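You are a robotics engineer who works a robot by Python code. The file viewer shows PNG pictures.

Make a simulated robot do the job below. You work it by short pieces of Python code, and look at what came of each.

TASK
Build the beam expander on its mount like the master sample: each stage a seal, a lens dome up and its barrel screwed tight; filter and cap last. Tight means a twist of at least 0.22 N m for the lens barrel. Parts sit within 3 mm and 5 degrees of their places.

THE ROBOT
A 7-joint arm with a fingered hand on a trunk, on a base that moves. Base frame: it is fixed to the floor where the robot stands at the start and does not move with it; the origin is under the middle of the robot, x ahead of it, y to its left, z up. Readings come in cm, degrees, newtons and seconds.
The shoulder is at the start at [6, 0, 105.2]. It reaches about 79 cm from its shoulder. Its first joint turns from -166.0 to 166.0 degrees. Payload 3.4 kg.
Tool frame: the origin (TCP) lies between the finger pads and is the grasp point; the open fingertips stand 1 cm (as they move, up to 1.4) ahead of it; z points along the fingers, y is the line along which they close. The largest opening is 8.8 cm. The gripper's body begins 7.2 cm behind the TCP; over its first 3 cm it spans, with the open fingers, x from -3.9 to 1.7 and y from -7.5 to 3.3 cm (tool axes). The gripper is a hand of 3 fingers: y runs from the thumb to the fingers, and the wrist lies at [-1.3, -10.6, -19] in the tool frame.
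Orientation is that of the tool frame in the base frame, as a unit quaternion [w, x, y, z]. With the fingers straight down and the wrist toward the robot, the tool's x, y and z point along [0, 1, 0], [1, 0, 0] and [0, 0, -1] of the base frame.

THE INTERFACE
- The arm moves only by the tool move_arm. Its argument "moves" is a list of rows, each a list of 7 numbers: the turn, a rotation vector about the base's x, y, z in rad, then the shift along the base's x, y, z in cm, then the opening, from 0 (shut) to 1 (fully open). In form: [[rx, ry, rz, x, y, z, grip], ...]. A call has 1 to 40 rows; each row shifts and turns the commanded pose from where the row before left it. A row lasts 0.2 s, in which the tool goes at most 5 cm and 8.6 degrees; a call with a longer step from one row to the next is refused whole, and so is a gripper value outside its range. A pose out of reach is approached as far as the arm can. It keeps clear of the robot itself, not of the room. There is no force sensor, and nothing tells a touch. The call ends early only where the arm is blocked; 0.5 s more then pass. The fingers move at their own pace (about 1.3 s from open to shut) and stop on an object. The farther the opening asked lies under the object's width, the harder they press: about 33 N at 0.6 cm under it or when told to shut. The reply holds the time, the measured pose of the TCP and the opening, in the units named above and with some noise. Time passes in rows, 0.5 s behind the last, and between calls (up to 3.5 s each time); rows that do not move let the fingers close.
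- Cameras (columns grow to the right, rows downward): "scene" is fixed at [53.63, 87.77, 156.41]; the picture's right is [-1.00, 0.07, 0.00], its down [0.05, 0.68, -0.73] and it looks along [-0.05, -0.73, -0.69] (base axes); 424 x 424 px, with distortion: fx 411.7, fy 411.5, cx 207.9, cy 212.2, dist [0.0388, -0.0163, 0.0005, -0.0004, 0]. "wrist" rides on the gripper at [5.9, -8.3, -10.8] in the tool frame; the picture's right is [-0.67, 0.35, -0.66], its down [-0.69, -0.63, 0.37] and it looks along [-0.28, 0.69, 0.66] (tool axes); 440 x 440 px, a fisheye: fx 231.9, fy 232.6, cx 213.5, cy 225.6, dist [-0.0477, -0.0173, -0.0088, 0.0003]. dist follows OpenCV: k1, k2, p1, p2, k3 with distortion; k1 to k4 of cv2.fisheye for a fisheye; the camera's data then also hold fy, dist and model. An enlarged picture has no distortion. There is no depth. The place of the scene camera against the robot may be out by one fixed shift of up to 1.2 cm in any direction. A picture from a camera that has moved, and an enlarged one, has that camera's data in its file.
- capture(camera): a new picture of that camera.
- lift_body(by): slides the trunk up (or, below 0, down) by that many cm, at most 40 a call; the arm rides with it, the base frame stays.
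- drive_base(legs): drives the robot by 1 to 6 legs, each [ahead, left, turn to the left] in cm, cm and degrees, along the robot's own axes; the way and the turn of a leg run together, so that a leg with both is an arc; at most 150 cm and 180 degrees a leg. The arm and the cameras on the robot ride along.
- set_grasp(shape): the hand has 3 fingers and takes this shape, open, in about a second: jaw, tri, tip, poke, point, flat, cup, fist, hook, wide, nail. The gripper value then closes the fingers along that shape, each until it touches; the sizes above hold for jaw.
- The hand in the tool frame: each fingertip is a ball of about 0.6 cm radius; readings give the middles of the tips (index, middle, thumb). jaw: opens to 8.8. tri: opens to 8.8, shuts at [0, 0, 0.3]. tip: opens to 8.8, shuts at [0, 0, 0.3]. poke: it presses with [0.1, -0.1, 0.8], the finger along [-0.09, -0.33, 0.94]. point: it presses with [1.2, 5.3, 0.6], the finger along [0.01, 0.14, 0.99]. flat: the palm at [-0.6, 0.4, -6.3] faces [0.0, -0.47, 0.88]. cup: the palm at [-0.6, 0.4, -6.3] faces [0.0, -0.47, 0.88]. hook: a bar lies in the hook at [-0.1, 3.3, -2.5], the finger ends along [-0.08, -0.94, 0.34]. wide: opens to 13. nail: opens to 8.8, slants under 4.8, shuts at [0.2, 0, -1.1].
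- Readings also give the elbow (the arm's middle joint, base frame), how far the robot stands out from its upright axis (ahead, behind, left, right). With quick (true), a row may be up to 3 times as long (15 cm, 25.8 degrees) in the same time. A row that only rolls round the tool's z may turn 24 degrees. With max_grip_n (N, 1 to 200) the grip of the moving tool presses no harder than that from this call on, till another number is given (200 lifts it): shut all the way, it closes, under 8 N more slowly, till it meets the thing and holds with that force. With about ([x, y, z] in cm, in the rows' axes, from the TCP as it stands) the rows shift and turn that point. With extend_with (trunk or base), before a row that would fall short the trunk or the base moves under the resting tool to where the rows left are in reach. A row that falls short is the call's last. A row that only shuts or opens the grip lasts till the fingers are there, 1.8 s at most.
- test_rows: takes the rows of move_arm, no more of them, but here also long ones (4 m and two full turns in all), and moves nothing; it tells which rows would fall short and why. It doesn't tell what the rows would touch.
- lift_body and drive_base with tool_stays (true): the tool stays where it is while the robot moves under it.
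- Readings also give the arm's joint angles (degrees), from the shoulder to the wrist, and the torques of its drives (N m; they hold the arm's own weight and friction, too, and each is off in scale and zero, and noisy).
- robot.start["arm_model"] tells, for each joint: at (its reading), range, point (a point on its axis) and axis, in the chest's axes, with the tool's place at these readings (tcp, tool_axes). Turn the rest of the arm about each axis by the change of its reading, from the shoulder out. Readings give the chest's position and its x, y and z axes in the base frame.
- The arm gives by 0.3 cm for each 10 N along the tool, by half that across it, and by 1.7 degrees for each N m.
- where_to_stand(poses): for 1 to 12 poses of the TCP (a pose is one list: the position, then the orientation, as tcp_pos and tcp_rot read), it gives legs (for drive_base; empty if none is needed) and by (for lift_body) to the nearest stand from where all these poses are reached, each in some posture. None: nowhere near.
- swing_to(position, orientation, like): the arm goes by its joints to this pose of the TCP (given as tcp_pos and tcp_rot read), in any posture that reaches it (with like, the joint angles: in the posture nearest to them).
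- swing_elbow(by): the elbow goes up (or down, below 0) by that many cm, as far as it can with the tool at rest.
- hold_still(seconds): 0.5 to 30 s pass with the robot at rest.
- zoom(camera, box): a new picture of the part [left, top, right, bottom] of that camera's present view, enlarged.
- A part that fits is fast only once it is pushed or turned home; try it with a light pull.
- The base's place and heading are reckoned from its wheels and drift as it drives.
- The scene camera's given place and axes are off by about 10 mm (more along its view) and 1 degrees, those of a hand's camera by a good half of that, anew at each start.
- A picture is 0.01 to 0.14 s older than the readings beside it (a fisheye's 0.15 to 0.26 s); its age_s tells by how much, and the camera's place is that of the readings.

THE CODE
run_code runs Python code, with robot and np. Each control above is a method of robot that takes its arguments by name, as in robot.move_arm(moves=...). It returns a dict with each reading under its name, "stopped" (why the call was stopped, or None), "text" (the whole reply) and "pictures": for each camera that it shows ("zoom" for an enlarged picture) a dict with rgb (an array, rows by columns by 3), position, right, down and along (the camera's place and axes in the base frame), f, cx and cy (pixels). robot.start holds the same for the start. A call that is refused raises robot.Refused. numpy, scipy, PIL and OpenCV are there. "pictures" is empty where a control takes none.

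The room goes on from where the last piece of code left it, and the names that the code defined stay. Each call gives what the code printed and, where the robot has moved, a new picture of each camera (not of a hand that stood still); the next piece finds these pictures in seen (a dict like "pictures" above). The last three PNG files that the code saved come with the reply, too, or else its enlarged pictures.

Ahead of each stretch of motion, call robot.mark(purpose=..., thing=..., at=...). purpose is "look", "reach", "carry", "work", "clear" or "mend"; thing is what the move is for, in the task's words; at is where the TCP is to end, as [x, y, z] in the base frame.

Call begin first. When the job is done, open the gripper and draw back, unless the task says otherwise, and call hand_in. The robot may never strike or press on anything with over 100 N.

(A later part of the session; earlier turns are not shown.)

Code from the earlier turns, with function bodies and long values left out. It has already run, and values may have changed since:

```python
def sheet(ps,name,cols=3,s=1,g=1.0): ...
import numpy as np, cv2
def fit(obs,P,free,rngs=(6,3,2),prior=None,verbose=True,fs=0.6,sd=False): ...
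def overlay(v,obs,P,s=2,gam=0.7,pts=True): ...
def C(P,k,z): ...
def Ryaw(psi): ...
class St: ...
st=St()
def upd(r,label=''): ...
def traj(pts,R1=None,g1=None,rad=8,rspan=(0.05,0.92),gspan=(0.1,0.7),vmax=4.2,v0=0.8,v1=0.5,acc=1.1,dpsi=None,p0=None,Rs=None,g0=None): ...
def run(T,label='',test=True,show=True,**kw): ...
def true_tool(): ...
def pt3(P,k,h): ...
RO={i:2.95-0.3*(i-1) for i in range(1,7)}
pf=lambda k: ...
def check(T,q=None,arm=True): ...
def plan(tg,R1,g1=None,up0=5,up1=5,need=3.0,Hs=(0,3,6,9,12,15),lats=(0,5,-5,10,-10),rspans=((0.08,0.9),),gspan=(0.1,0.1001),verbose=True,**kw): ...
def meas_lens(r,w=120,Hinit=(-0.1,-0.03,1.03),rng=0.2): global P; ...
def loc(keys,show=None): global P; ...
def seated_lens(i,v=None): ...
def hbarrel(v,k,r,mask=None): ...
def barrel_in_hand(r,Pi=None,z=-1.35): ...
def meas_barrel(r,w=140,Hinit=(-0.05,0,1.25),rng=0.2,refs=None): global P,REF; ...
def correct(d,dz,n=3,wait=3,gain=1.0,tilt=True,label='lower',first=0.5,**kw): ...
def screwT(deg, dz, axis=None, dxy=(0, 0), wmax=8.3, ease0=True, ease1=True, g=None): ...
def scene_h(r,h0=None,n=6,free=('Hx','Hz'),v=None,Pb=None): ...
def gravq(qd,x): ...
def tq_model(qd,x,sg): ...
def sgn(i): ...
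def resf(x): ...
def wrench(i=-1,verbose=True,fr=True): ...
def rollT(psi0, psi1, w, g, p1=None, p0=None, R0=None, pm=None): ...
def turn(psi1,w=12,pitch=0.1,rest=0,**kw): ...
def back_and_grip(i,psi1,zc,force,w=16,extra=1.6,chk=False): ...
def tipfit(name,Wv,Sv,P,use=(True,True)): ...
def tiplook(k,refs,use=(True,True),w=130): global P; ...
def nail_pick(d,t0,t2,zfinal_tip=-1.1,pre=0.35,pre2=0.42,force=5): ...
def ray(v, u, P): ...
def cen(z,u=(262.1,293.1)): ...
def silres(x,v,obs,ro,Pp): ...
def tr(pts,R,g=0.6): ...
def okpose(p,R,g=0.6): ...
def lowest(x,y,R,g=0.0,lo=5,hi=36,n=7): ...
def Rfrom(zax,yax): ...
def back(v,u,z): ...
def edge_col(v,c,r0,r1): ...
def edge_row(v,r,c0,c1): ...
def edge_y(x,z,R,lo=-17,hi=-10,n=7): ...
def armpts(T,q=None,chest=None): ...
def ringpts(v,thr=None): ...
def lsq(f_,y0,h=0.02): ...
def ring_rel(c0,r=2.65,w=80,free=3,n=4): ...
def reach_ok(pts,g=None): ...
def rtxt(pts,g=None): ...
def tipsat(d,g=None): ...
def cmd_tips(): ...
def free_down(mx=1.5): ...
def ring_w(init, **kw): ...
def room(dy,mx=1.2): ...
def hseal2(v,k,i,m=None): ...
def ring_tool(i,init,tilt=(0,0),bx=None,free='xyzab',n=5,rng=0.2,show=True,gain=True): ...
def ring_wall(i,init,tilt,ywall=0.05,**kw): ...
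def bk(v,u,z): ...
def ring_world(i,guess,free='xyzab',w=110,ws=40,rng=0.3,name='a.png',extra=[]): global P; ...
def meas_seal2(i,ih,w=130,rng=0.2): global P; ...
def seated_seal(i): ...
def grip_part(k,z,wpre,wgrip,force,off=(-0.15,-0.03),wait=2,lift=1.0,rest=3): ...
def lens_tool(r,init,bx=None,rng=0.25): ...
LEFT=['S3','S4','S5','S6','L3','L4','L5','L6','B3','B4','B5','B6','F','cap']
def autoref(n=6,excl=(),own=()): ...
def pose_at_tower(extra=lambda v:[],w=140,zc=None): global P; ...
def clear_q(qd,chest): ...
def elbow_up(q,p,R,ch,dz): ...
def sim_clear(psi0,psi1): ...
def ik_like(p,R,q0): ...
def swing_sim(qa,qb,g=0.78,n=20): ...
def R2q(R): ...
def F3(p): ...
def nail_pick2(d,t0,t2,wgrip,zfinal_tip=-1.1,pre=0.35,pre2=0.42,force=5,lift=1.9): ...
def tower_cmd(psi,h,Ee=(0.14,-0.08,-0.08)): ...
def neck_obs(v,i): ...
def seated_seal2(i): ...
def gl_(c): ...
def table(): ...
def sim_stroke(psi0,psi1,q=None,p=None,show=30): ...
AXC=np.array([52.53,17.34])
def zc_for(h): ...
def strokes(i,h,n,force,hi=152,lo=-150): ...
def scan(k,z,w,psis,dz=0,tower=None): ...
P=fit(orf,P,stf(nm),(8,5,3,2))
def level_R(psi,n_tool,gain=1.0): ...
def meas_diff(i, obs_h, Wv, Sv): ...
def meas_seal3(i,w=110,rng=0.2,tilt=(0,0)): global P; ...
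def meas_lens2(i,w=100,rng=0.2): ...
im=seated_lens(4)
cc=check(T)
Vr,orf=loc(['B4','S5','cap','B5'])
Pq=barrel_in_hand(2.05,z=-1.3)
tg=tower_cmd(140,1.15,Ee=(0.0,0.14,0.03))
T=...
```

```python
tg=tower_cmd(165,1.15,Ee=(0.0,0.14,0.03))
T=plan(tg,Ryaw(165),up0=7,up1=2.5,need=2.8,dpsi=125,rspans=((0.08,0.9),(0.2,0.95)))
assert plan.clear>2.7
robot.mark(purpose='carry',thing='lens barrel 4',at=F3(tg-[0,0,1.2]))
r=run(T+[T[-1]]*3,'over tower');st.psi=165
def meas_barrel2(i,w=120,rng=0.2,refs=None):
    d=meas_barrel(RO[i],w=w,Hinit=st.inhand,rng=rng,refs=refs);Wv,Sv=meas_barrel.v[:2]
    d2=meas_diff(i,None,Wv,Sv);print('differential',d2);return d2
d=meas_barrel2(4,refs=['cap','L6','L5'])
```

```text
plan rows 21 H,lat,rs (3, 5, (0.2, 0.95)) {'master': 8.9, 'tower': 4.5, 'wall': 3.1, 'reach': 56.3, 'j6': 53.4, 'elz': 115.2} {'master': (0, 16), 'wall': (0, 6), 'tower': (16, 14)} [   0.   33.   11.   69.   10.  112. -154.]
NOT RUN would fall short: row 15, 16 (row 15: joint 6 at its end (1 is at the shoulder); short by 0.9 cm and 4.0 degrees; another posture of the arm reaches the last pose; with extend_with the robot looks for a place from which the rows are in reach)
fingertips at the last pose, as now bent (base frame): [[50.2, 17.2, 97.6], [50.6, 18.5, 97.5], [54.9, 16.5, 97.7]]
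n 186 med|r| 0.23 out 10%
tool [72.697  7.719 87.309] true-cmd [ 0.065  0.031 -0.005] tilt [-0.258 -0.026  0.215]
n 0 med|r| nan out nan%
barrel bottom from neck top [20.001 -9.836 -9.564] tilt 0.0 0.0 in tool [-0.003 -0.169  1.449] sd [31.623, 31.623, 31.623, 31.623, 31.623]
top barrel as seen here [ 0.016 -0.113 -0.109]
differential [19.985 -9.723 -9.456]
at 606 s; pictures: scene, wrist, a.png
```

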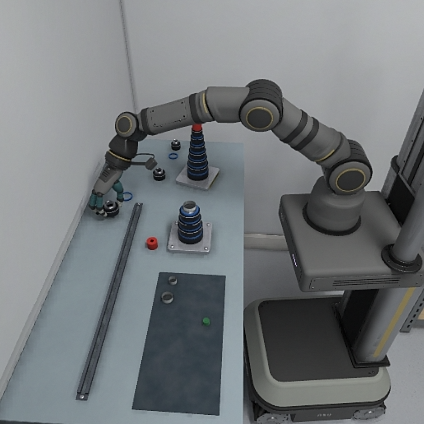

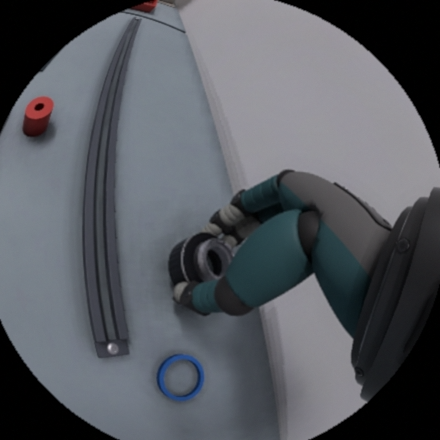

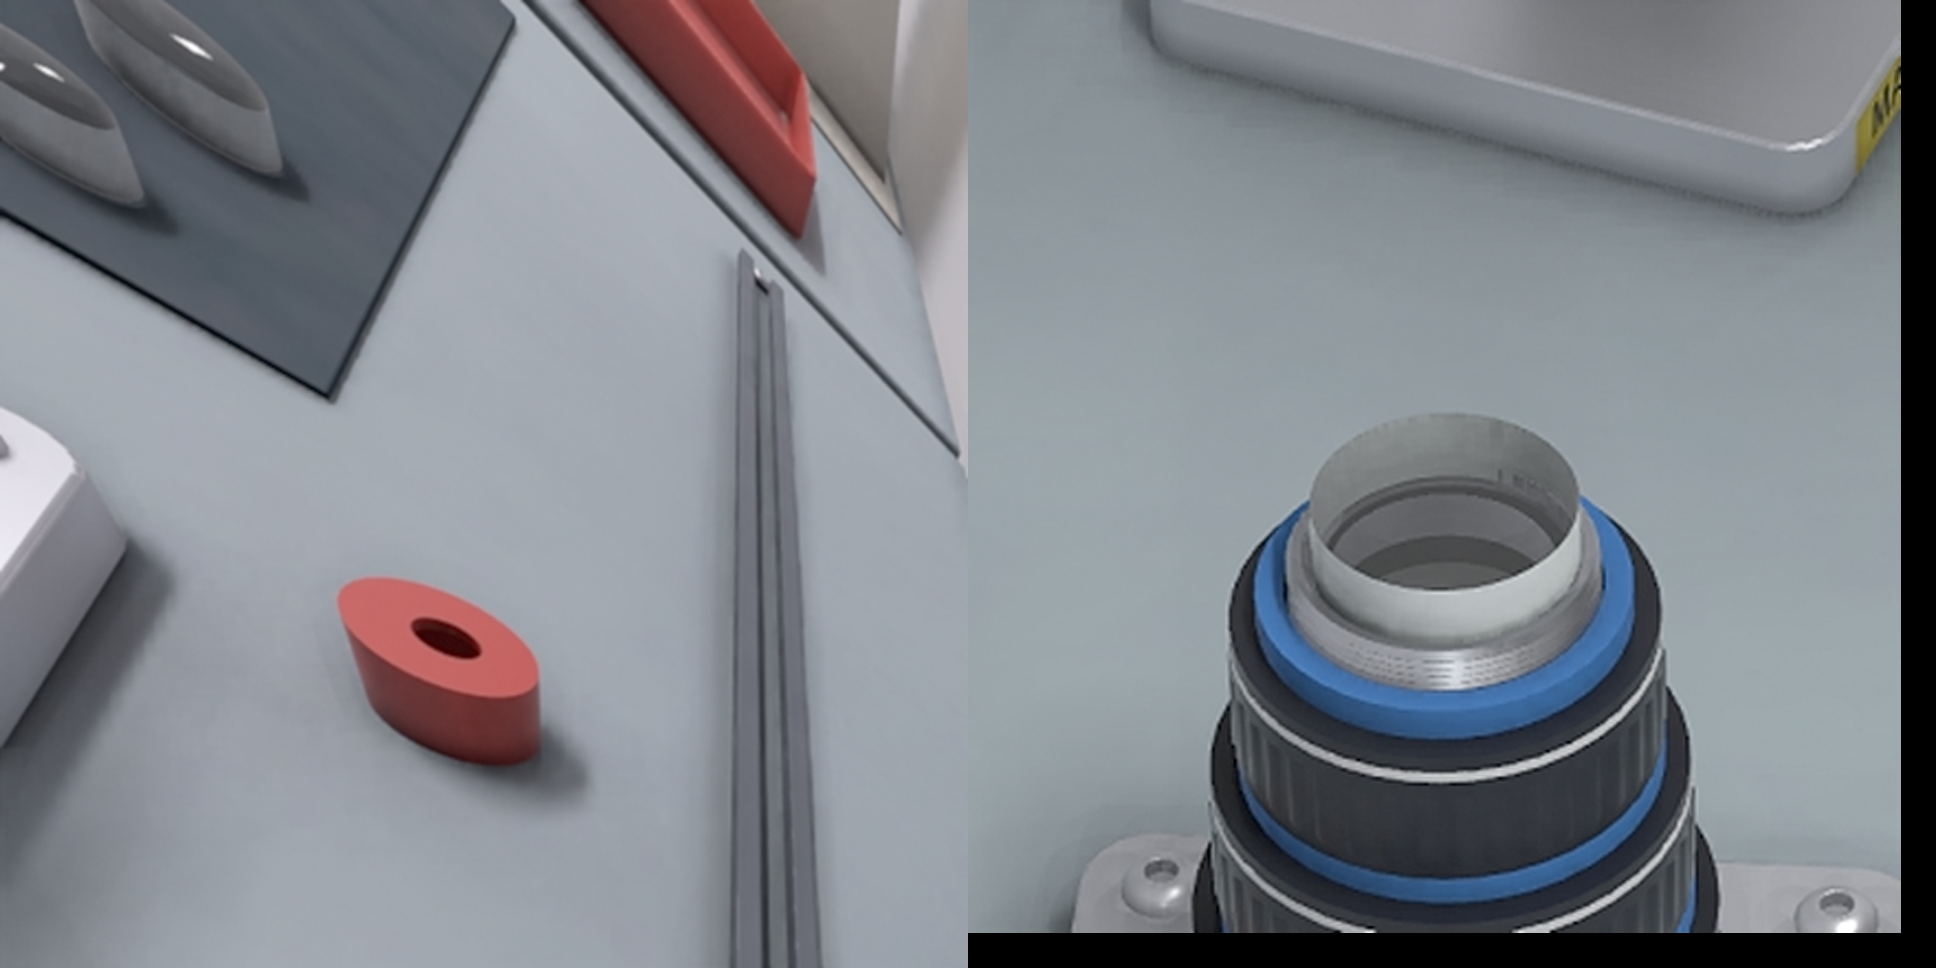

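```python
st.psi=40;st.inhand=np.array([-0.248,-0.113,1.3])
scan('S5',84.6,3.6,range(-45,50,15),dz=6,tower=97.6)
scan('L5',86.3,3.6,range(-30,100,15),dz=6,tower=97.6)
scan('B5',86.3,4.8,range(-105,50,15),dz=6,tower=98.5)
scan('S6',84.6,3.2,range(-30,100,15),dz=6,tower=99.8)
scan('L6',86.3,3.0,range(-30,100,15),dz=6,tower=99.8)
scan('B6',86.3,4.2,range(-15,80,15),dz=6,tower=100.6)
scan('F',86.3,2.6,range(-30,100,30),dz=6,tower=102)
scan('cap',86.3,3.8,range(-120,130,20),dz=6,tower=102.6)
```

```text
: 6.4, 'elz': 126.0}
L5 30 0.0 [-28.  30.   1. 109.   6.   4.  -8.] {'master': 28.9, 'tower': 7.0, 'wall': 21.1, 'reach': 39.1, 'j6': 4.2, 'elz': 126.4}
L5 45 0.0 [ -8.  33.  19. 106.  26.   9. -48.] {'master': 25.8, 'tower': 6.1, 'wall': 21.5, 'reach': 39.9, 'j6': 8.5, 'elz': 125.7}
L5 60 0.0 [ -4.  36.  21. 102.  37.  19. -74.] {'master': 24.0, 'tower': 5.2, 'wall': 22.2, 'reach': 41.6, 'j6': 19.1, 'elz': 124.8}
L5 75 0.0 [ -5.  40.  18.  95.  39.  32. -88.] {'master': 23.2, 'tower': 5.4, 'wall': 21.1, 'reach': 43.9, 'j6': 31.9, 'elz': 123.6}
L5 90 0.0 [ -7.  44.  15.  86.  36.  45. -98.] {'master': 22.8, 'tower': 4.0, 'wall': 18.9, 'reach': 46.5, 'j6': 44.8, 'elz': 122.0}
B5 -105 0.0 [ -4.  46. -18.  83. -28.  60. 112.] {'master': 5.6, 'tower': 12.0, 'wall': 7.7, 'reach': 47.5, 'j6': 59.7, 'elz': 121.2}
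B5 -90 0.0 [ -5.  41. -19.  92. -34.  47. 104.] {'master': 5.0, 'tower': 11.3, 'wall': 10.2, 'reach': 44.8, 'j6': 47.4, 'elz': 123.0}
B5 -75 0.0 [ -7.  37. -22. 100. -38.  35.  96.] {'master': 3.4, 'tower': 11.1, 'wall': 12.9, 'reach': 42.2, 'j6': 34.8, 'elz': 124.4}
B5 -60 0.0 [ -8.  35. -25. 106. -39.  22.  84.] {'master': 1.7, 'tower': 11.9, 'wall': 13.1, 'reach': 40.2, 'j6': 21.8, 'elz': 125.3}
B5 -45 0.0 [ -6.  32. -26. 110. -30.  10.  61.] {'master': 0.1, 'tower': 11.1, 'wall': 12.5, 'reach': 38.7, 'j6': 10.0, 'elz': 126.0}
B5 -30 0.0 [ 10.  29. -13. 111.  -9.   4.  20.] {'master': -1.4, 'tower': 11.1, 'wall': 12.1, 'reach': 38.2, 'j6': 3.7, 'elz': 126.7}
B5 -15 0.0 [ 36.  30.  13. 110.  14.   4. -25.] {'master': -2.4, 'tower': 12.3, 'wall': 12.1, 'reach': 38.5, 'j6': 4.3, 'elz': 126.5}
B5 0 0.0 [ 47.  33.  22. 107.  35.  12. -65.] {'master': -2.2, 'tower': 14.5, 'wall': 12.1, 'reach': 39.8, 'j6': 11.9, 'elz': 125.7}
B5 15 0.0 [ 45.  36.  17. 101.  44.  25. -86.] {'master': -1.4, 'tower': 17.2, 'wall': 12.0, 'reach': 41.7, 'j6': 25.1, 'elz': 124.9}
B5 30 0.0 [ 42.  39.  12.  94.  44.  39. -97.] {'master': -2.5, 'tower': 20.1, 'wall': 12.3, 'reach': 44.2, 'j6': 38.6, 'elz': 123.6}
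B5 45 0.0 [  40.   44.    9.   85.   40.   51. -105.] {'master': -1.6, 'tower': 19.8, 'wall': 12.8, 'reach': 46.9, 'j6': 51.3, 'elz': 121.9}
S6 -30 0.0 [ 45.  34.   9. 107.   8.   3. -16.] {'master': -2.2, 'tower': 20.7, 'wall': 15.4, 'reach': 39.7, 'j6': 2.7, 'elz': 125.3}
S6 -15 0.0 [ 59.  37.  22. 104.  29.   9. -58.] {'master': -2.1, 'tower': 22.5, 'wall': 15.4, 'reach': 40.8, 'j6': 9.0, 'elz': 124.4}
S6 0 0.0 [ 57.  40.  17.  99.  44.  22. -84.] {'master': 0.5, 'tower': 24.9, 'wall': 15.4, 'reach': 42.6, 'j6': 22.1, 'elz': 123.6}
S6 15 0.0 [ 54.  43.  11.  91.  45.  36. -97.] {'master': 3.4, 'tower': 27.7, 'wall': 15.3, 'reach': 45.0, 'j6': 36.3, 'elz': 122.4}
S6 30 0.0 [  51.   48.    7.   82.   42.   50. -105.] {'master': 6.3, 'tower': 29.2, 'wall': 15.4, 'reach': 47.7, 'j6': 49.6, 'elz': 120.6}
S6 45 0.0 [  50.   53.    5.   71.   38.   62. -111.] {'master': 7.6, 'tower': 28.5, 'wall': 15.9, 'reach': 50.5, 'j6': 62.2, 'elz': 118.4}
S6 60 0.0 [  48.   60.    5.   59.   32.   75. -118.] {'master': 6.6, 'tower': 27.9, 'wall': 16.5, 'reach': 53.2, 'j6': 74.6, 'elz': 115.6}
S6 75 0.0 [  46.   68.    5.   44.   27.   88. -124.] {'master': 5.8, 'tower': 26.8, 'wall': 15.4, 'reach': 55.6, 'j6': 87.6, 'elz': 112.0}
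S6 90 0.006 [  42.   86.    3.   10.   25.  108. -129.] {'master': 5.3, 'tower': 23.5, 'wall': 13.2, 'reach': 57.7, 'j6': 103.9, 'elz': 104.5}
L6 -30 0.0 [-53.  34. -18. 105. -44.  37. 103.] {'master': 31.9, 'tower': 8.3, 'wall': 21.7, 'reach': 40.4, 'j6': 36.6, 'elz': 125.5}
L6 -15 0.0 [-58.  31. -25. 111. -45.  23.  92.] {'master': 31.9, 'tower': 7.6, 'wall': 21.7, 'reach': 38.2, 'j6': 22.9, 'elz': 126.3}
L6 0 0.0 [-61.  31. -33. 115. -33.   9.  68.] {'master': 30.1, 'tower': 5.9, 'wall': 21.7, 'reach': 36.6, 'j6': 9.1, 'elz': 126.6}
L6 15 0.0 [-46.  27. -21. 117.  -9.   2.  25.] {'master': 28.0, 'tower': 4.2, 'wall': 21.6, 'reach': 35.9, 'j6': 1.8, 'elz': 127.5}
L6 30 0.0 [-13.  26.  11. 117.  14.   1. -22.] {'master': 25.0, 'tower': 2.6, 'wall': 21.7, 'reach': 36.1, 'j6': 1.3, 'elz': 127.6}
L6 45 0.0 [  5.  30.  27. 114.  35.   8. -63.] {'master': 22.2, 'tower': 1.5, 'wall': 22.1, 'reach': 37.2, 'j6': 7.6, 'elz': 126.7}
L6 60 0.0 [  4.  32.  23. 109.  44.  20. -86.] {'master': 20.9, 'tower': 1.1, 'wall': 22.8, 'reach': 39.1, 'j6': 20.0, 'elz': 126.0}
L6 75 0.0 [  1.  36.  19. 102.  43.  33. -97.] {'master': 20.4, 'tower': 1.4, 'wall': 21.7, 'reach': 41.5, 'j6': 33.1, 'elz': 124.9}
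L6 90 0.0 [  -1.   40.   16.   94.   38.   45. -104.] {'master': 20.3, 'tower': 0.1, 'wall': 19.4, 'reach': 44.2, 'j6': 45.5, 'elz': 123.5}
B6 -15 0.0 [ 57.  38.  14.  96.  38.  18. -67.] {'master': 2.8, 'tower': 27.4, 'wall': 15.3, 'reach': 43.3, 'j6': 18.3, 'elz': 124.1}
B6 0 0.0 [ 55.  41.   9.  90.  44.  32. -85.] {'master': 5.4, 'tower': 29.9, 'wall': 15.2, 'reach': 45.4, 'j6': 31.6, 'elz': 123.0}
B6 15 0.0 [ 54.  46.   6.  81.  44.  45. -95.] {'master': 8.3, 'tower': 32.7, 'wall': 15.2, 'reach': 47.9, 'j6': 45.0, 'elz': 121.3}
B6 30 0.0 [  53.   52.    4.   71.   41.   58. -103.] {'master': 11.2, 'tower': 31.8, 'wall': 15.4, 'reach': 50.6, 'j6': 58.2, 'elz': 119.1}
B6 45 0.0 [  52.   59.    3.   58.   36.   71. -110.] {'master': 10.7, 'tower': 30.4, 'wall': 15.9, 'reach': 53.4, 'j6': 71.3, 'elz': 116.2}
B6 60 0.0 [  51.   68.    3.   40.   32.   86. -116.] {'master': 9.8, 'tower': 28.6, 'wall': 16.6, 'reach': 56.0, 'j6': 85.6, 'elz': 112.0}
B6 75 0.032 [  48.   84.    1.   11.   31.  104. -120.] {'master': 9.1, 'tower': 26.1, 'wall': 15.6, 'reach': 58.4, 'j6': 100.0, 'elz': 104.8}
F -30 0.0 [-63.  39. -11.  95. -40.  51. 112.] {'master': 39.7, 'tower': 17.0, 'wall': 29.7, 'reach': 43.7, 'j6': 50.8, 'elz': 123.9}
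F 0 0.0 [-70.  32. -22. 109. -47.  25.  94.] {'master': 40.9, 'tower': 18.2, 'wall': 29.7, 'reach': 38.8, 'j6': 24.7, 'elz': 126.1}
F 30 0.0 [-62.  28. -21. 116. -10.   3.  26.] {'master': 36.6, 'tower': 14.8, 'wall': 29.8, 'reach': 36.5, 'j6': 2.6, 'elz': 127.2}
F 60 0.0 [-13.  30.  25. 112.  34.   8. -61.] {'master': 29.5, 'tower': 10.1, 'wall': 30.9, 'reach': 37.7, 'j6': 7.8, 'elz': 126.5}
F 90 0.0 [-14.  36.  20. 101.  41.  33. -95.] {'master': 27.8, 'tower': 8.0, 'wall': 27.5, 'reach': 41.9, 'j6': 32.6, 'elz': 124.7}
cap -120 0.0 [-28.  63. -14.  53. -11.  94. 140.] {'master': 21.1, 'tower': 2.1, 'wall': 8.4, 'reach': 54.3, 'j6': 94.0, 'elz': 114.7}
cap -100 0.0 [-31.  54. -14.  68. -20.  80. 128.] {'master': 21.0, 'tower': 3.4, 'wall': 11.1, 'reach': 51.2, 'j6': 79.8, 'elz': 118.2}
cap -80 0.0 [-34.  46. -14.  82. -29.  65. 119.] {'master': 21.1, 'tower': 3.8, 'wall': 14.5, 'reach': 47.7, 'j6': 65.0, 'elz': 121.2}
cap -60 0.0 [-37.  40. -16.  94. -36.  49. 109.] {'master': 21.8, 'tower': 2.3, 'wall': 15.9, 'reach': 44.0, 'j6': 49.3, 'elz': 123.6}
cap -40 0.0 [-40.  35. -21. 104. -42.  32.  98.] {'master': 22.9, 'tower': 0.0, 'wall': 15.3, 'reach': 40.6, 'j6': 32.4, 'elz': 125.3}
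cap -20 0.0 [-44.  32. -30. 111. -37.  14.  76.] {'master': 21.8, 'tower': -2.2, 'wall': 15.2, 'reach': 38.0, 'j6': 14.2, 'elz': 126.1}
cap 0 0.0 [-30.  28. -19. 115. -11.   3.  27.] {'master': 19.4, 'tower': -3.4, 'wall': 15.2, 'reach': 36.9, 'j6': 2.9, 'elz': 127.1}
cap 20 0.0 [  8.  29.  17. 113.  19.   4. -34.] {'master': 16.0, 'tower': -2.3, 'wall': 15.1, 'reach': 37.3, 'j6': 3.5, 'elz': 127.0}
cap 40 0.0 [ 18.  33.  24. 108.  41.  16. -78.] {'master': 13.2, 'tower': -2.3, 'wall': 15.5, 'reach': 39.3, 'j6': 16.3, 'elz': 125.8}
cap 60 0.0 [ 14.  37.  17.  99.  42.  34. -96.] {'master': 12.1, 'tower': -1.5, 'wall': 16.4, 'reach': 42.4, 'j6': 34.0, 'elz': 124.5}
cap 80 0.0 [  11.   43.   13.   88.   37.   51. -106.] {'master': 12.2, 'tower': 1.7, 'wall': 14.8, 'reach': 46.0, 'j6': 50.6, 'elz': 122.4}
cap 100 0.0 [   8.   50.   12.   75.   30.   66. -115.] {'master': 13.1, 'tower': 5.0, 'wall': 11.4, 'reach': 49.7, 'j6': 66.4, 'elz': 119.7}
cap 120 0.0 [   5.   58.   12.   60.   23.   82. -125.] {'master': 13.7, 'tower': 4.0, 'wall': 8.3, 'reach': 53.0, 'j6': 81.6, 'elz': 116.5}
at 606 s; pictures: none, as the robot has not moved
```

```python
tg=tower_cmd(165,1.15,Ee=(0.0,0.14,0.03))
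robot.mark(purpose='carry',thing='lens barrel 4',at=F3(tg-[0,0,1.2]))
ch0=st.chest.copy();p0_=st.p.copy()
r=robot.lift_body(by=5.5);upd(r,'trunk up');st.cp=st.cp+[0,0,5.5];print(r['time'],st.p-p0_,st.chest-ch0,st.p-st.cp,r['trunk travel left (down, up)'])
T=plan(tg,Ryaw(165),up0=3,up1=2.5,need=2.8,dpsi=125,rspans=((0.08,0.9),(0.2,0.95)))
assert plan.clear>2.7
r=run(T+[T[-1]]*3,'over tower');assert r is not None
st.psi=165
d=meas_barrel2(4,refs=['cap','L6','L5'])
```

```text
607.5 [-0.05 -0.19  5.36] [ 0.03 -0.15  5.33] [-0.042 -0.149 -0.055] [-52.4, 6.6]
plan rows 20 H,lat,rs (3, 0, (0.08, 0.9)) {'master': 12.6, 'tower': 4.7, 'wall': 3.1, 'reach': 56.0, 'j6': 53.6, 'elz': 119.1} {'master': (0, 16), 'wall': (0, 6), 'tower': (15, 14)} [  -6.   35.    1.   75.   13.  104. -158.]
over tower t 612.7 tcp [52.48 17.04 97.84] err [ 0.08 -0.05 -0.  ] rot err [ 0.12 -0.34  0.21] w 3.3 tips [[0.54, 2.0, 0.33], [-0.89, 2.1, 0.31], [0.04, -2.61, 0.22]] q [-5.2, 35.0, 2.1, 75.1, 12.3, 104.2, -158.8] tq [0.4, -7.53, -0.77, -5.12, 0.06, 0.52, 0.02]
n 281 med|r| 0.18 out 1%
tool [52.438 17.217 97.884] true-cmd [0.042 0.131 0.04 ] tilt [-0.057 -0.052  0.203]
n 133 med|r| 0.60 out 10%
barrel bottom from neck top [ 0.201 -0.049  1.251] tilt -0.93 1.32 in tool [-0.251 -0.277  1.208] sd [0.012, 0.01, 0.005, 0.328, 0.209]
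top barrel as seen here [ 0.004  0.002 -0.   ]
differential [ 0.197 -0.05   1.252]
at 613 s; pictures: scene, wrist, a.png
```

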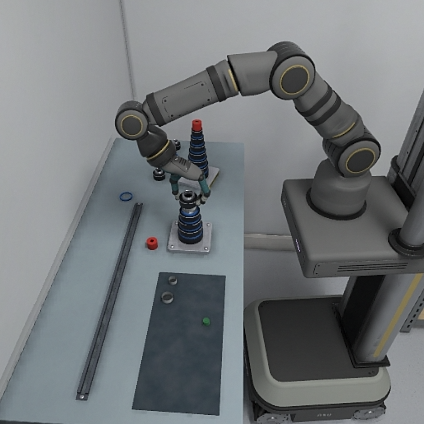

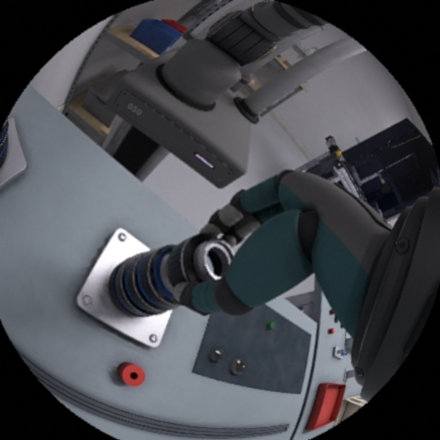

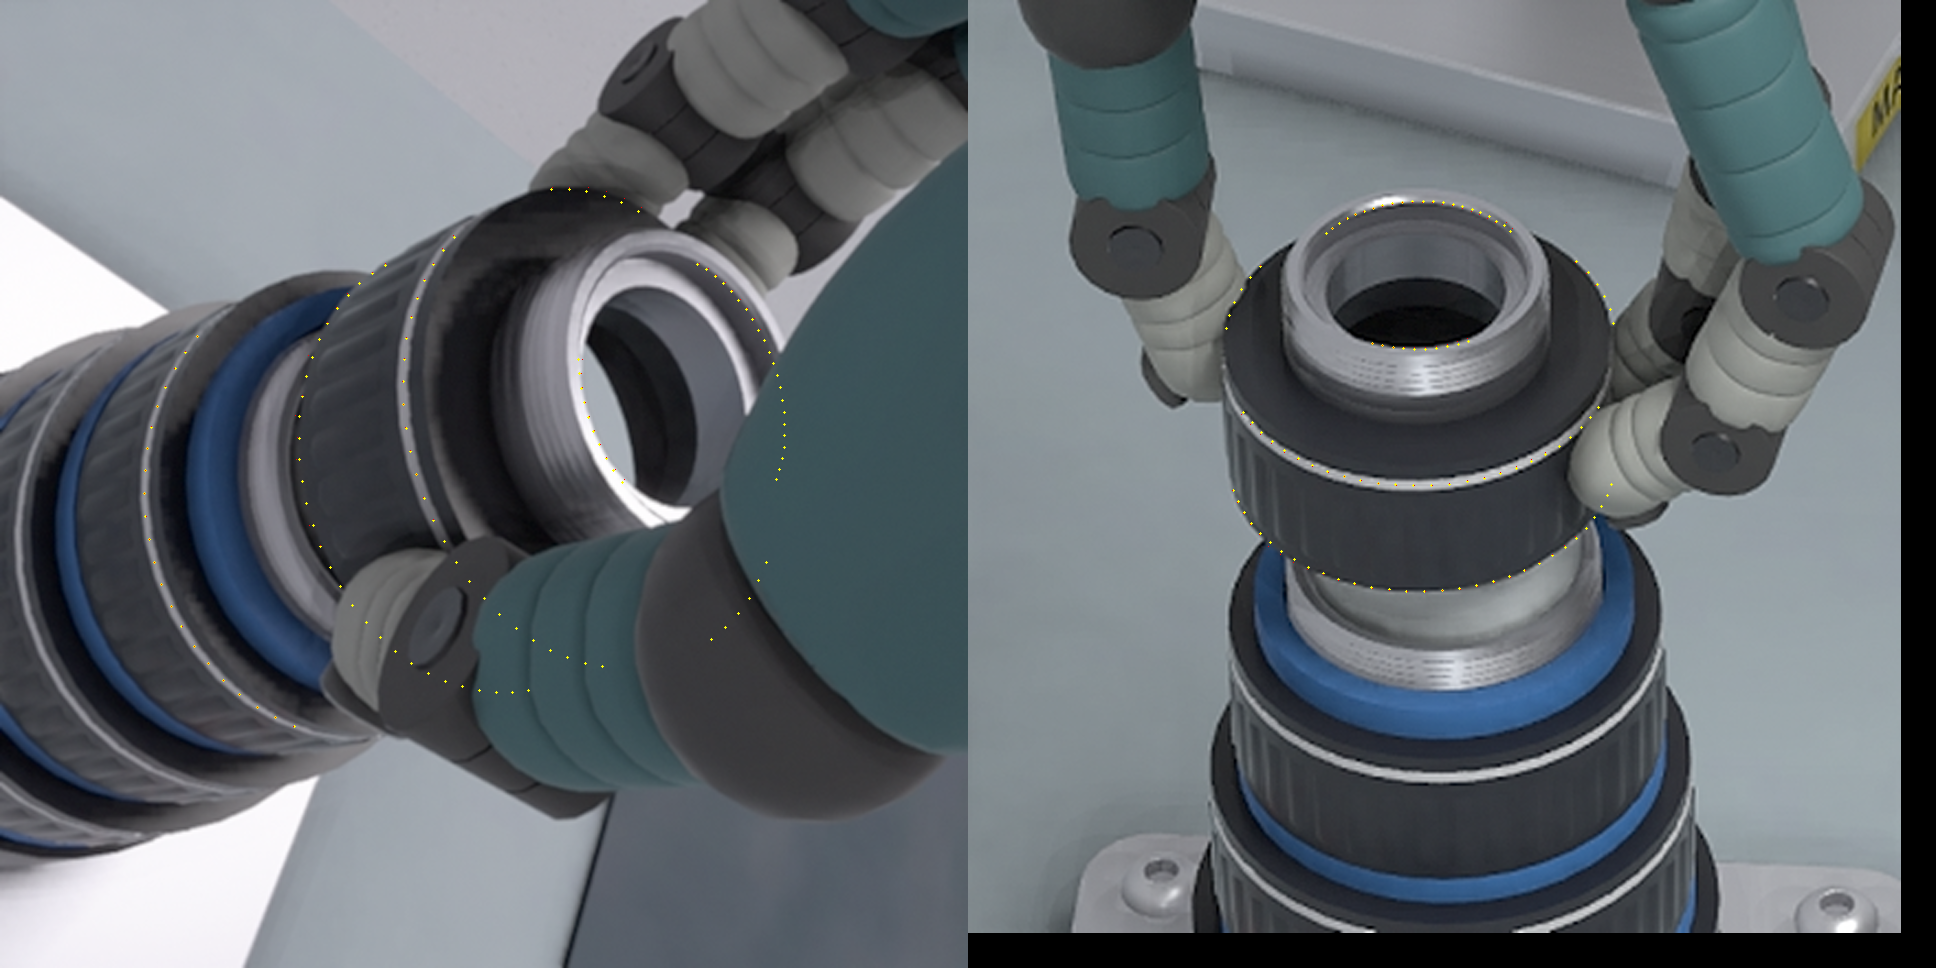

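```python
def refit_barrel(i):
    global P
    Wv,Sv,oh=meas_barrel.v;r=RO[i]
    o=[x for x in oh[:-4]]+oh[-2:]
    P=fit(o,P,pf('H'),(8,5,3,2),sd=True)
    pT,RT=true_tool();st.inhand=RT.T@(pt3(P,'H',0)-pT);d2=meas_diff(i,None,Wv,Sv)
    print('refit',d2,'tilt',round(P['Ha'],2),round(P['Hb'],2),'in tool',st.inhand)
    sheet([overlay(v,oh,P,2.2) for v in (Wv,Sv)],'a.png',2);return d2
print(len(meas_barrel.v[2]));d=refit_barrel(4)
```

```text
12
n 106 med|r| 0.25 out 5%
top barrel as seen here [ 0.004  0.002 -0.   ]
refit [ 0.206 -0.051  1.239] tilt -0.35 1.05 in tool [-0.253 -0.286  1.221]
at 613 s; pictures: a.png
```

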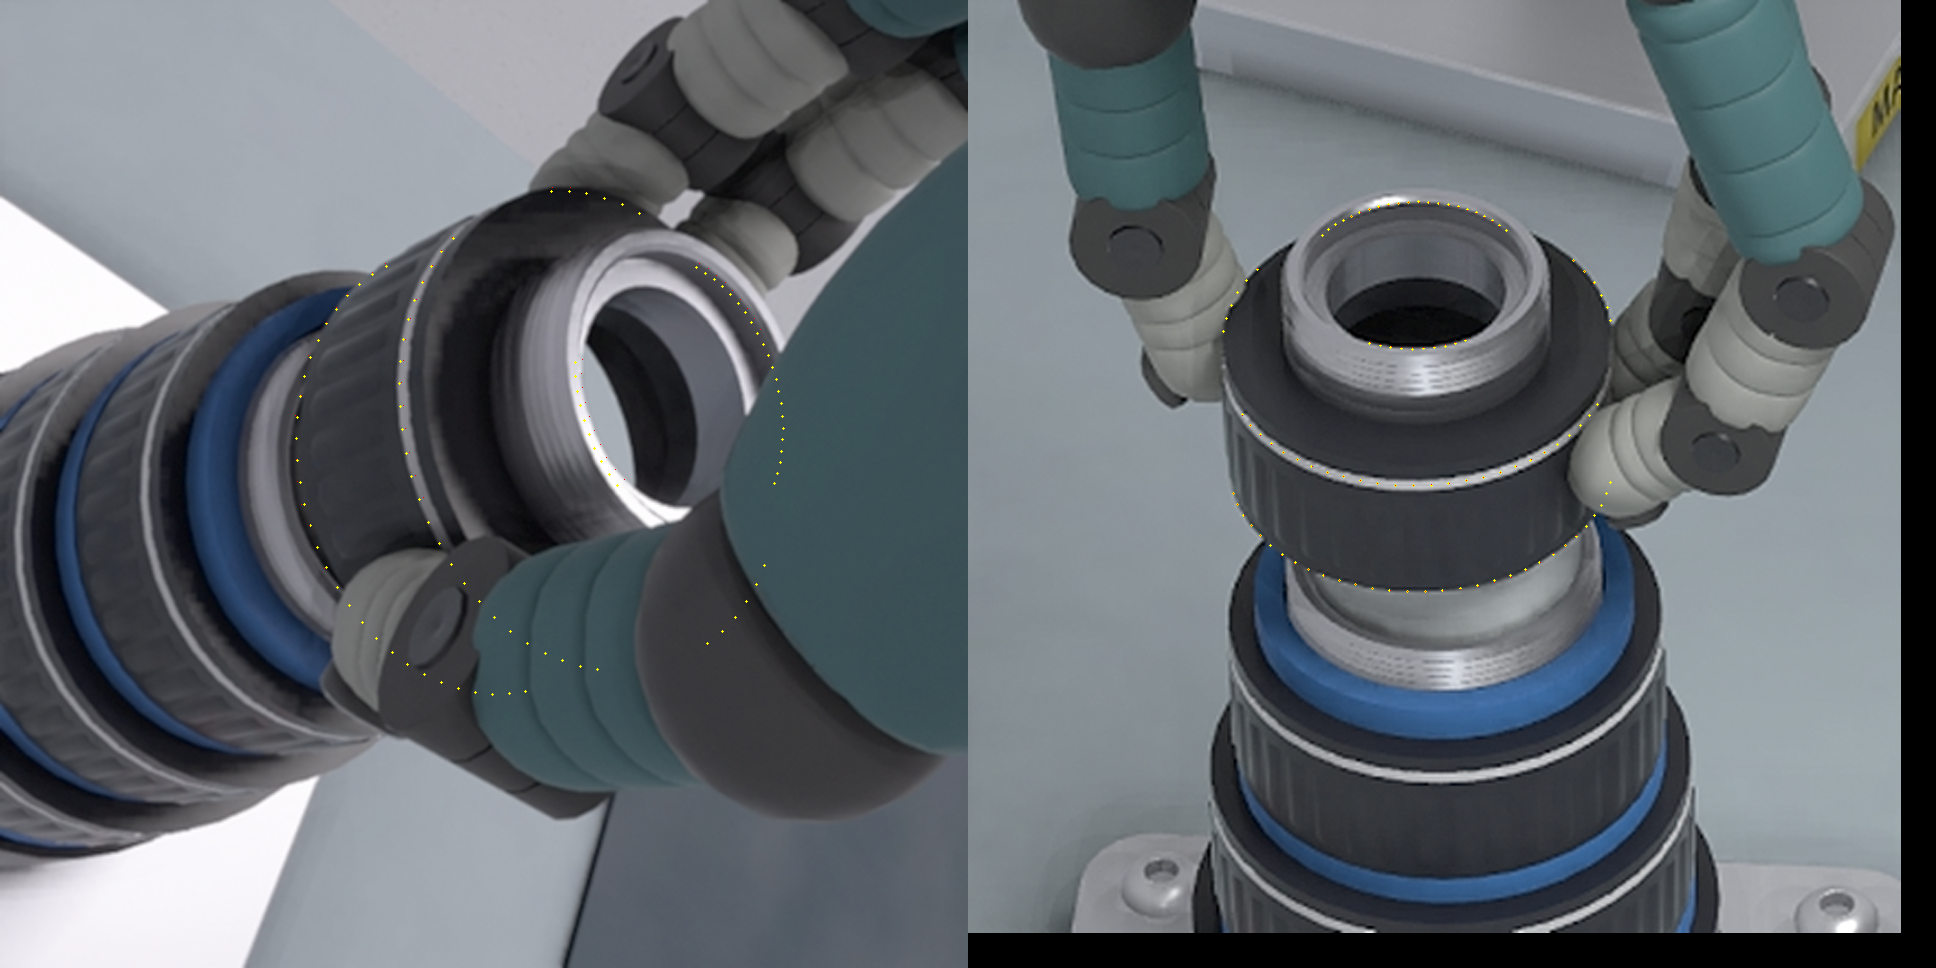

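```python
correct(d,0.1-d[2],n=4,wait=3,first=0.3)
d=meas_barrel2(4,rng=0.1);d=refit_barrel(4)
```

```text
lower t 614.7 tcp [52.3  17.02 96.7 ] err [ 0.1 -0.1 -0. ] rot err [ 0.13 -0.02  0.3 ] w 3.28 tips [[0.55, 2.03, 0.39], [-0.88, 2.06, 0.42], [0.05, -2.65, 0.32]] q [-4.6, 35.7, 2.4, 76.4, 12.8, 102.8, -159.8] tq [0.52, -7.76, -0.62, -4.93, 0.07, 0.43, 0.01]
n 280 med|r| 0.15 out 2%
tool [52.254 17.249 96.759] true-cmd [0.056 0.133 0.055] tilt [-0.008  0.102  0.198]
n 134 med|r| 0.41 out 4%
barrel bottom from neck top [0.027 0.006 0.089] tilt -0.07 -0.55 in tool [-0.256 -0.297  1.246] sd [0.011, 0.007, 0.005, 0.318, 0.182]
top barrel as seen here [0.006 0.003 0.001]
differential [0.021 0.003 0.088]
n 118 med|r| 0.25 out 3%
top barrel as seen here [0.006 0.003 0.001]
refit [0.018 0.009 0.083] tilt 0.39 -0.77 in tool [-0.261 -0.293  1.251]
at 615 s; pictures: scene, wrist, a.png
```

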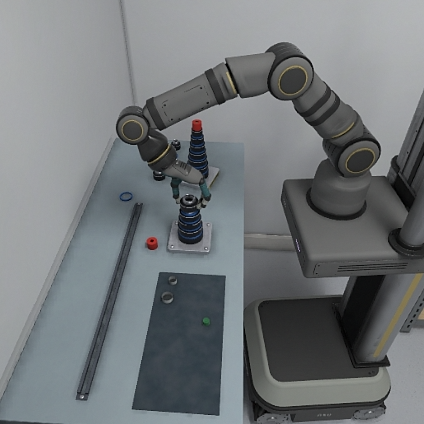

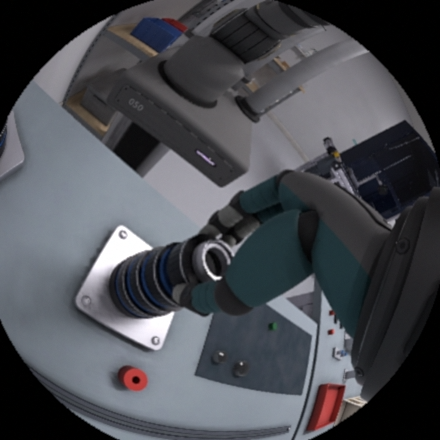

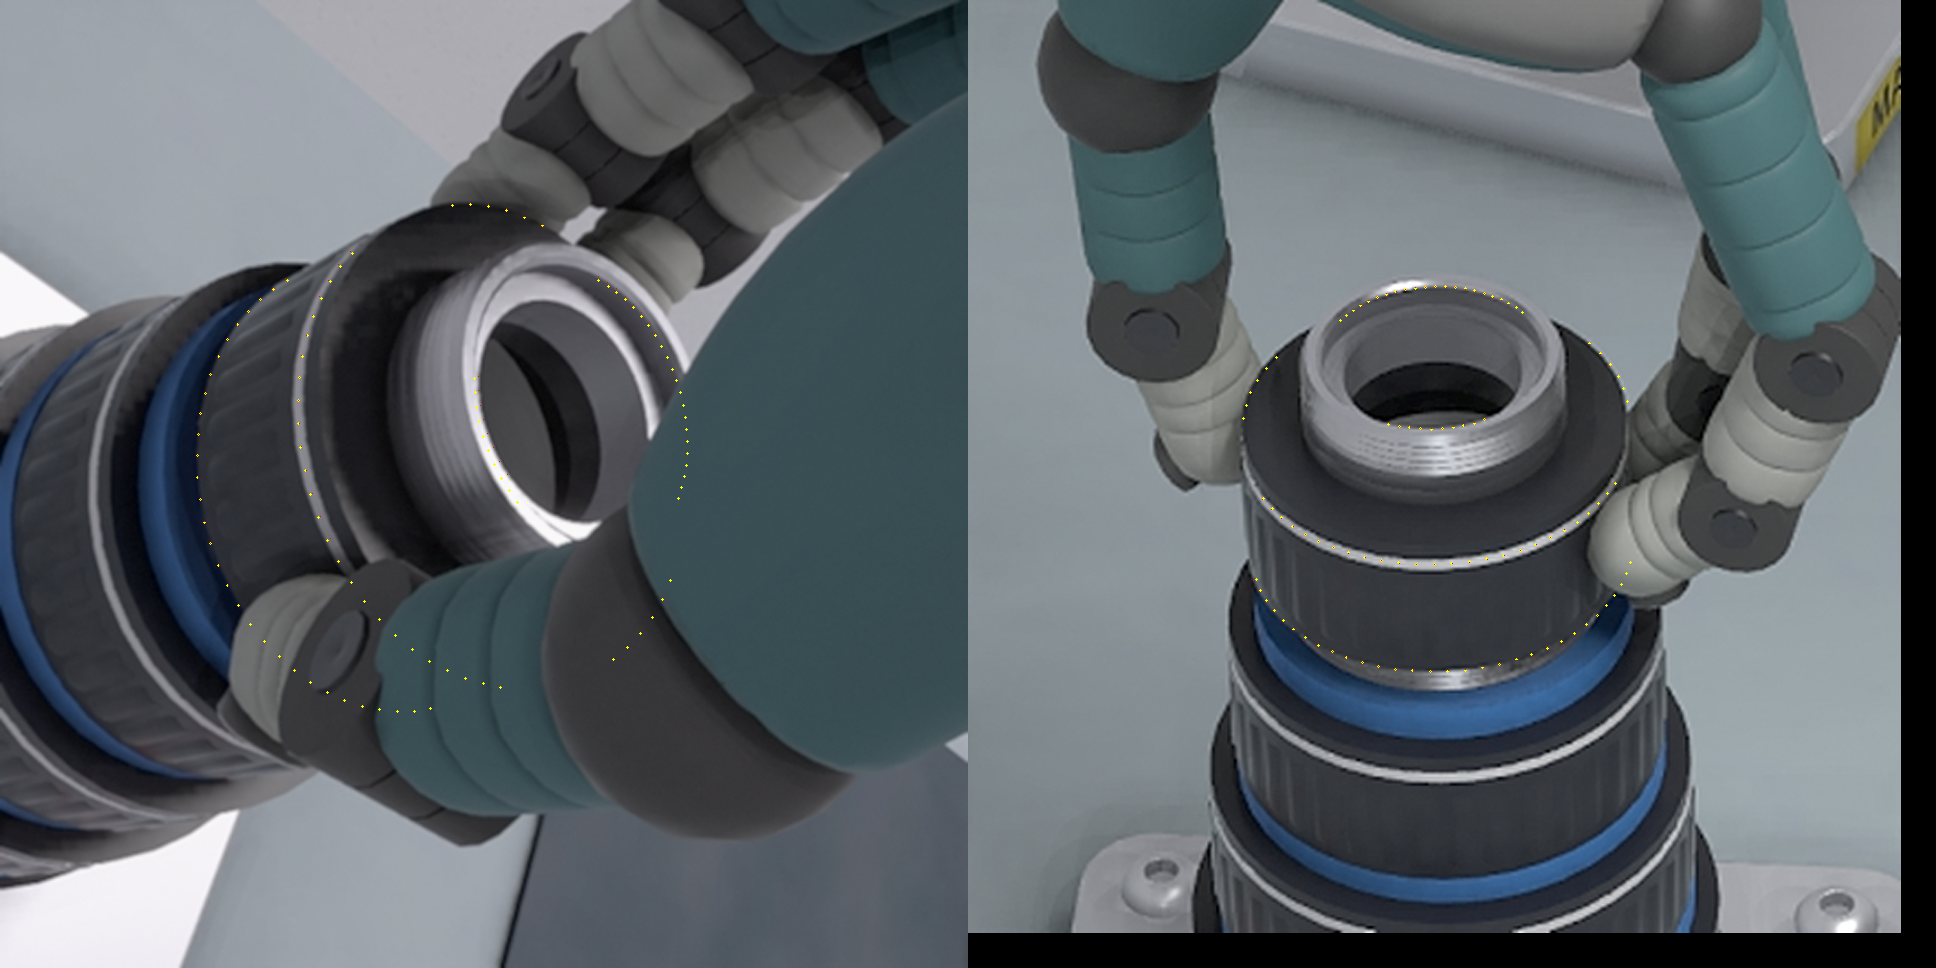

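```python
correct(d,-0.30,n=2,wait=2,first=0.5,gain=0.6);wrench()
d=meas_barrel2(4,rng=0.1);d=refit_barrel(4)
print('axis cmd',st.cp+st.cR@np.r_[st.inhand[:2],0])
sim_stroke(165,-145,show=62)
```

```text
lower t 615.9 tcp [52.16 17.08 96.56] err [-0.01 -0.04  0.16] rot err [0.12 0.28 0.3 ] w 3.28 tips [[0.5, 1.94, 0.27], [-0.99, 2.14, 0.31], [0.05, -2.65, 0.32]] q [-4.8, 35.9, 2.3, 76.6, 12.5, 102.5, -159.5] tq [0.43, -7.26, -0.77, -4.46, 0.03, 0.27, -0.02]
201 lower excess [ 0.08 -0.05 -0.07  0.01 -0.02 -0.23 -0.02] F [ 0.8 -0.  -0.5] M [ 0.006 -0.02  -0.011] sd [0.49 0.31 0.43 0.06 0.08 0.05]
n 278 med|r| 0.17 out 2%
tool [52.214 17.224 96.512] true-cmd [0.039 0.108 0.107] tilt [-0.041  0.313  0.183]
n 134 med|r| 0.38 out 4%
barrel bottom from neck top [ 0.002  0.001 -0.107] tilt -0.1 0.15 in tool [-0.289 -0.303  1.194] sd [0.01, 0.008, 0.004, 0.294, 0.183]
top barrel as seen here [ 0.006  0.002 -0.   ]
differential [-0.004 -0.002 -0.107]
n 117 med|r| 0.31 out 4%
top barrel as seen here [ 0.006  0.002 -0.   ]
refit [-0.006  0.005 -0.111] tilt 0.19 -0.05 in tool [-0.295 -0.3    1.197]
axis cmd [52.541 17.324 96.406]
165 [  -5.   35.    2.   77.   12.  102. -159.] 0.0 [ 33.  12. 124.] 21.8
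-145 [  4.  37.  31.  80. -23. 105. 172.] 0.054 [ 33.  10. 124.] 24.1
at 616 s; pictures: scene, wrist, a.png
```

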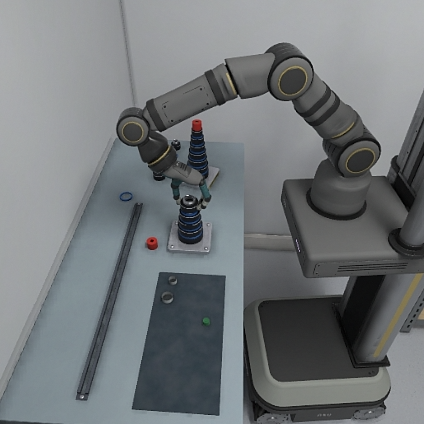

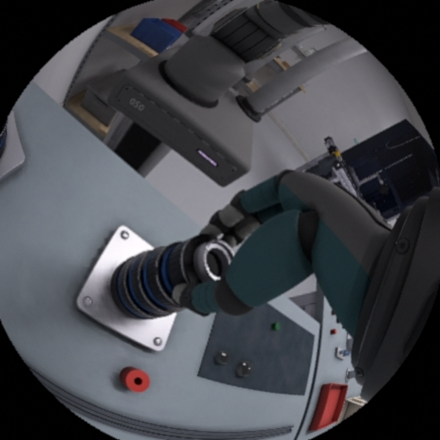

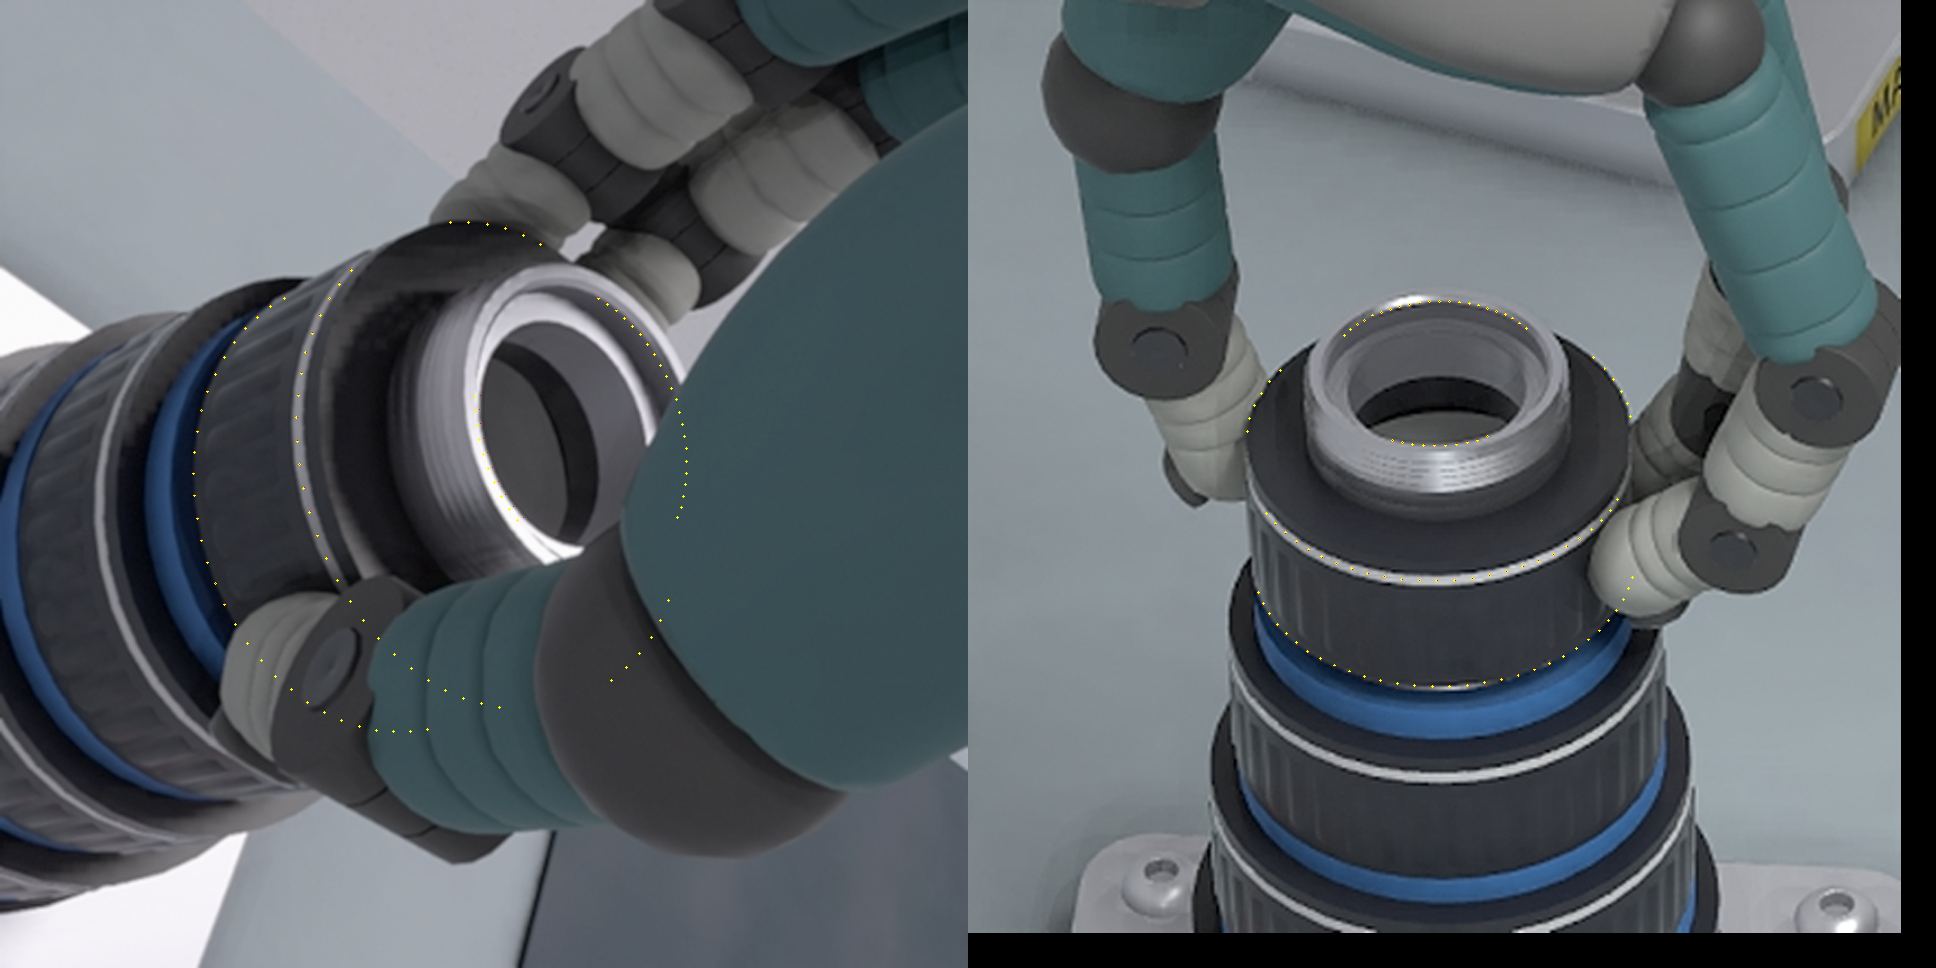

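```python
robot.mark(purpose='work',thing='lens barrel 4',at=F3(np.r_[AXC,st.cp[2]-0.08]))
T=screwT(-298,-0.05,dxy=(0,0))
r=run(T,'turn 1');assert r is not None
st.psi=-133;wrench()
im=scene_h(RO[4],-0.19);h=scene_h.Q['Hz']-P['Tz']-0.85
assert -0.22<h<-0.16
h=strokes(4,h,3,13,hi=172,lo=-132)
```

```text
turn 1 t 624.1 tcp [52.52 17.04 96.37] err [-0.03  0.14  0.02] rot err [-0.03  0.1  -0.07] w 3.25 tips [[0.5, 1.94, 0.27], [-0.99, 2.14, 0.31], [0.07, -2.67, 0.31]] q [-1.5, 34.9, 25.3, 81.8, -26.1, 102.6, 162.7] tq [-0.82, -6.94, 0.43, -3.74, 0.24, 0.5, -0.02]
202 turn 1 excess [-1.32 -0.03  0.36  0.57  0.52  0.02 -0.02] F [-1.5  1.6 -0.6] M [ 0.014 -0.024 -0.068] sd [0.46 0.34 0.43 0.06 0.07 0.05]
scene: barrel bottom from neck top [ 0.01   0.    -0.195] tilt 0 0 sd 0.006
back t 631.9 err [-0.05  0.11 -0.05] w 3.31 q [-11.5, 37.4, -4.5, 74.3, 11.9, 104.4, -165.8] clear 10.5
turn t 637.9 err [-0.09  0.03 -0.02] rot [-0.16 -0.43 -0.09] w 3.27 tips [[0.5, 2.3, 0.28], [-0.99, 2.25, 0.34], [-0.08, -2.4, 0.18]] q [-4.3, 33.7, 22.3, 82.8, -25.3, 101.1, 162.2]
204 turn excess [-1.01 -0.68  0.22 -1.74  0.07 -0.73  0.05] F [3.9 2.3 1.2] M [ 0.075  0.059 -0.15 ] sd [0.45 0.34 0.43 0.06 0.07 0.05]
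scene: barrel bottom from neck top [ 0.022  0.    -0.282] tilt 0 0 sd 0.006
back t 645.7 err [0.04 0.12 0.05] w 3.56 q [-11.0, 37.3, -3.7, 74.5, 11.7, 104.1, -165.7] clear 99
turn t 651.9 err [-0.1   0.01  0.08] rot [-0.15 -0.07  0.06] w 3.35 tips [[0.58, 2.28, 0.34], [-0.86, 2.21, 0.35], [-0.08, -2.4, 0.18]] q [-4.0, 33.8, 22.5, 82.8, -25.3, 101.1, 161.9]
206 turn excess [ 0.34 -0.08 -0.16  0.    0.05 -0.11 -0.01] F [ 0.3 -0.1 -0.4] M [ 0.07   0.013 -0.034] sd [0.45 0.34 0.43 0.06 0.07 0.05]
scene: barrel bottom from neck top [ 0.016  0.    -0.362] tilt 0 0 sd 0.006
back t 659.5 err [-0.06  0.01  0.03] w 3.62 q [-10.1, 37.2, -2.5, 74.8, 11.2, 103.6, -165.1] clear 99
turn t 665.7 err [-0.08  0.04  0.11] rot [ 0.   0.  -0.2] w 3.37 tips [[0.58, 2.28, 0.34], [-1.01, 2.23, 0.3], [-0.01, -2.26, 0.15]] q [-4.7, 33.9, 21.6, 82.5, -24.9, 101.2, 161.8]
208 turn excess [-0.57 -0.61 -0.24 -1.21 -0.23 -0.27  0.06] F [2.5 0.4 1.5] M [ 0.014  0.035 -0.059] sd [0.45 0.34 0.43 0.06 0.07 0.05]
scene: barrel bottom from neck top [ 0.02   0.    -0.448] tilt 0 0 sd 0.006
at 666 s; pictures: scene, wrist, a.png
```

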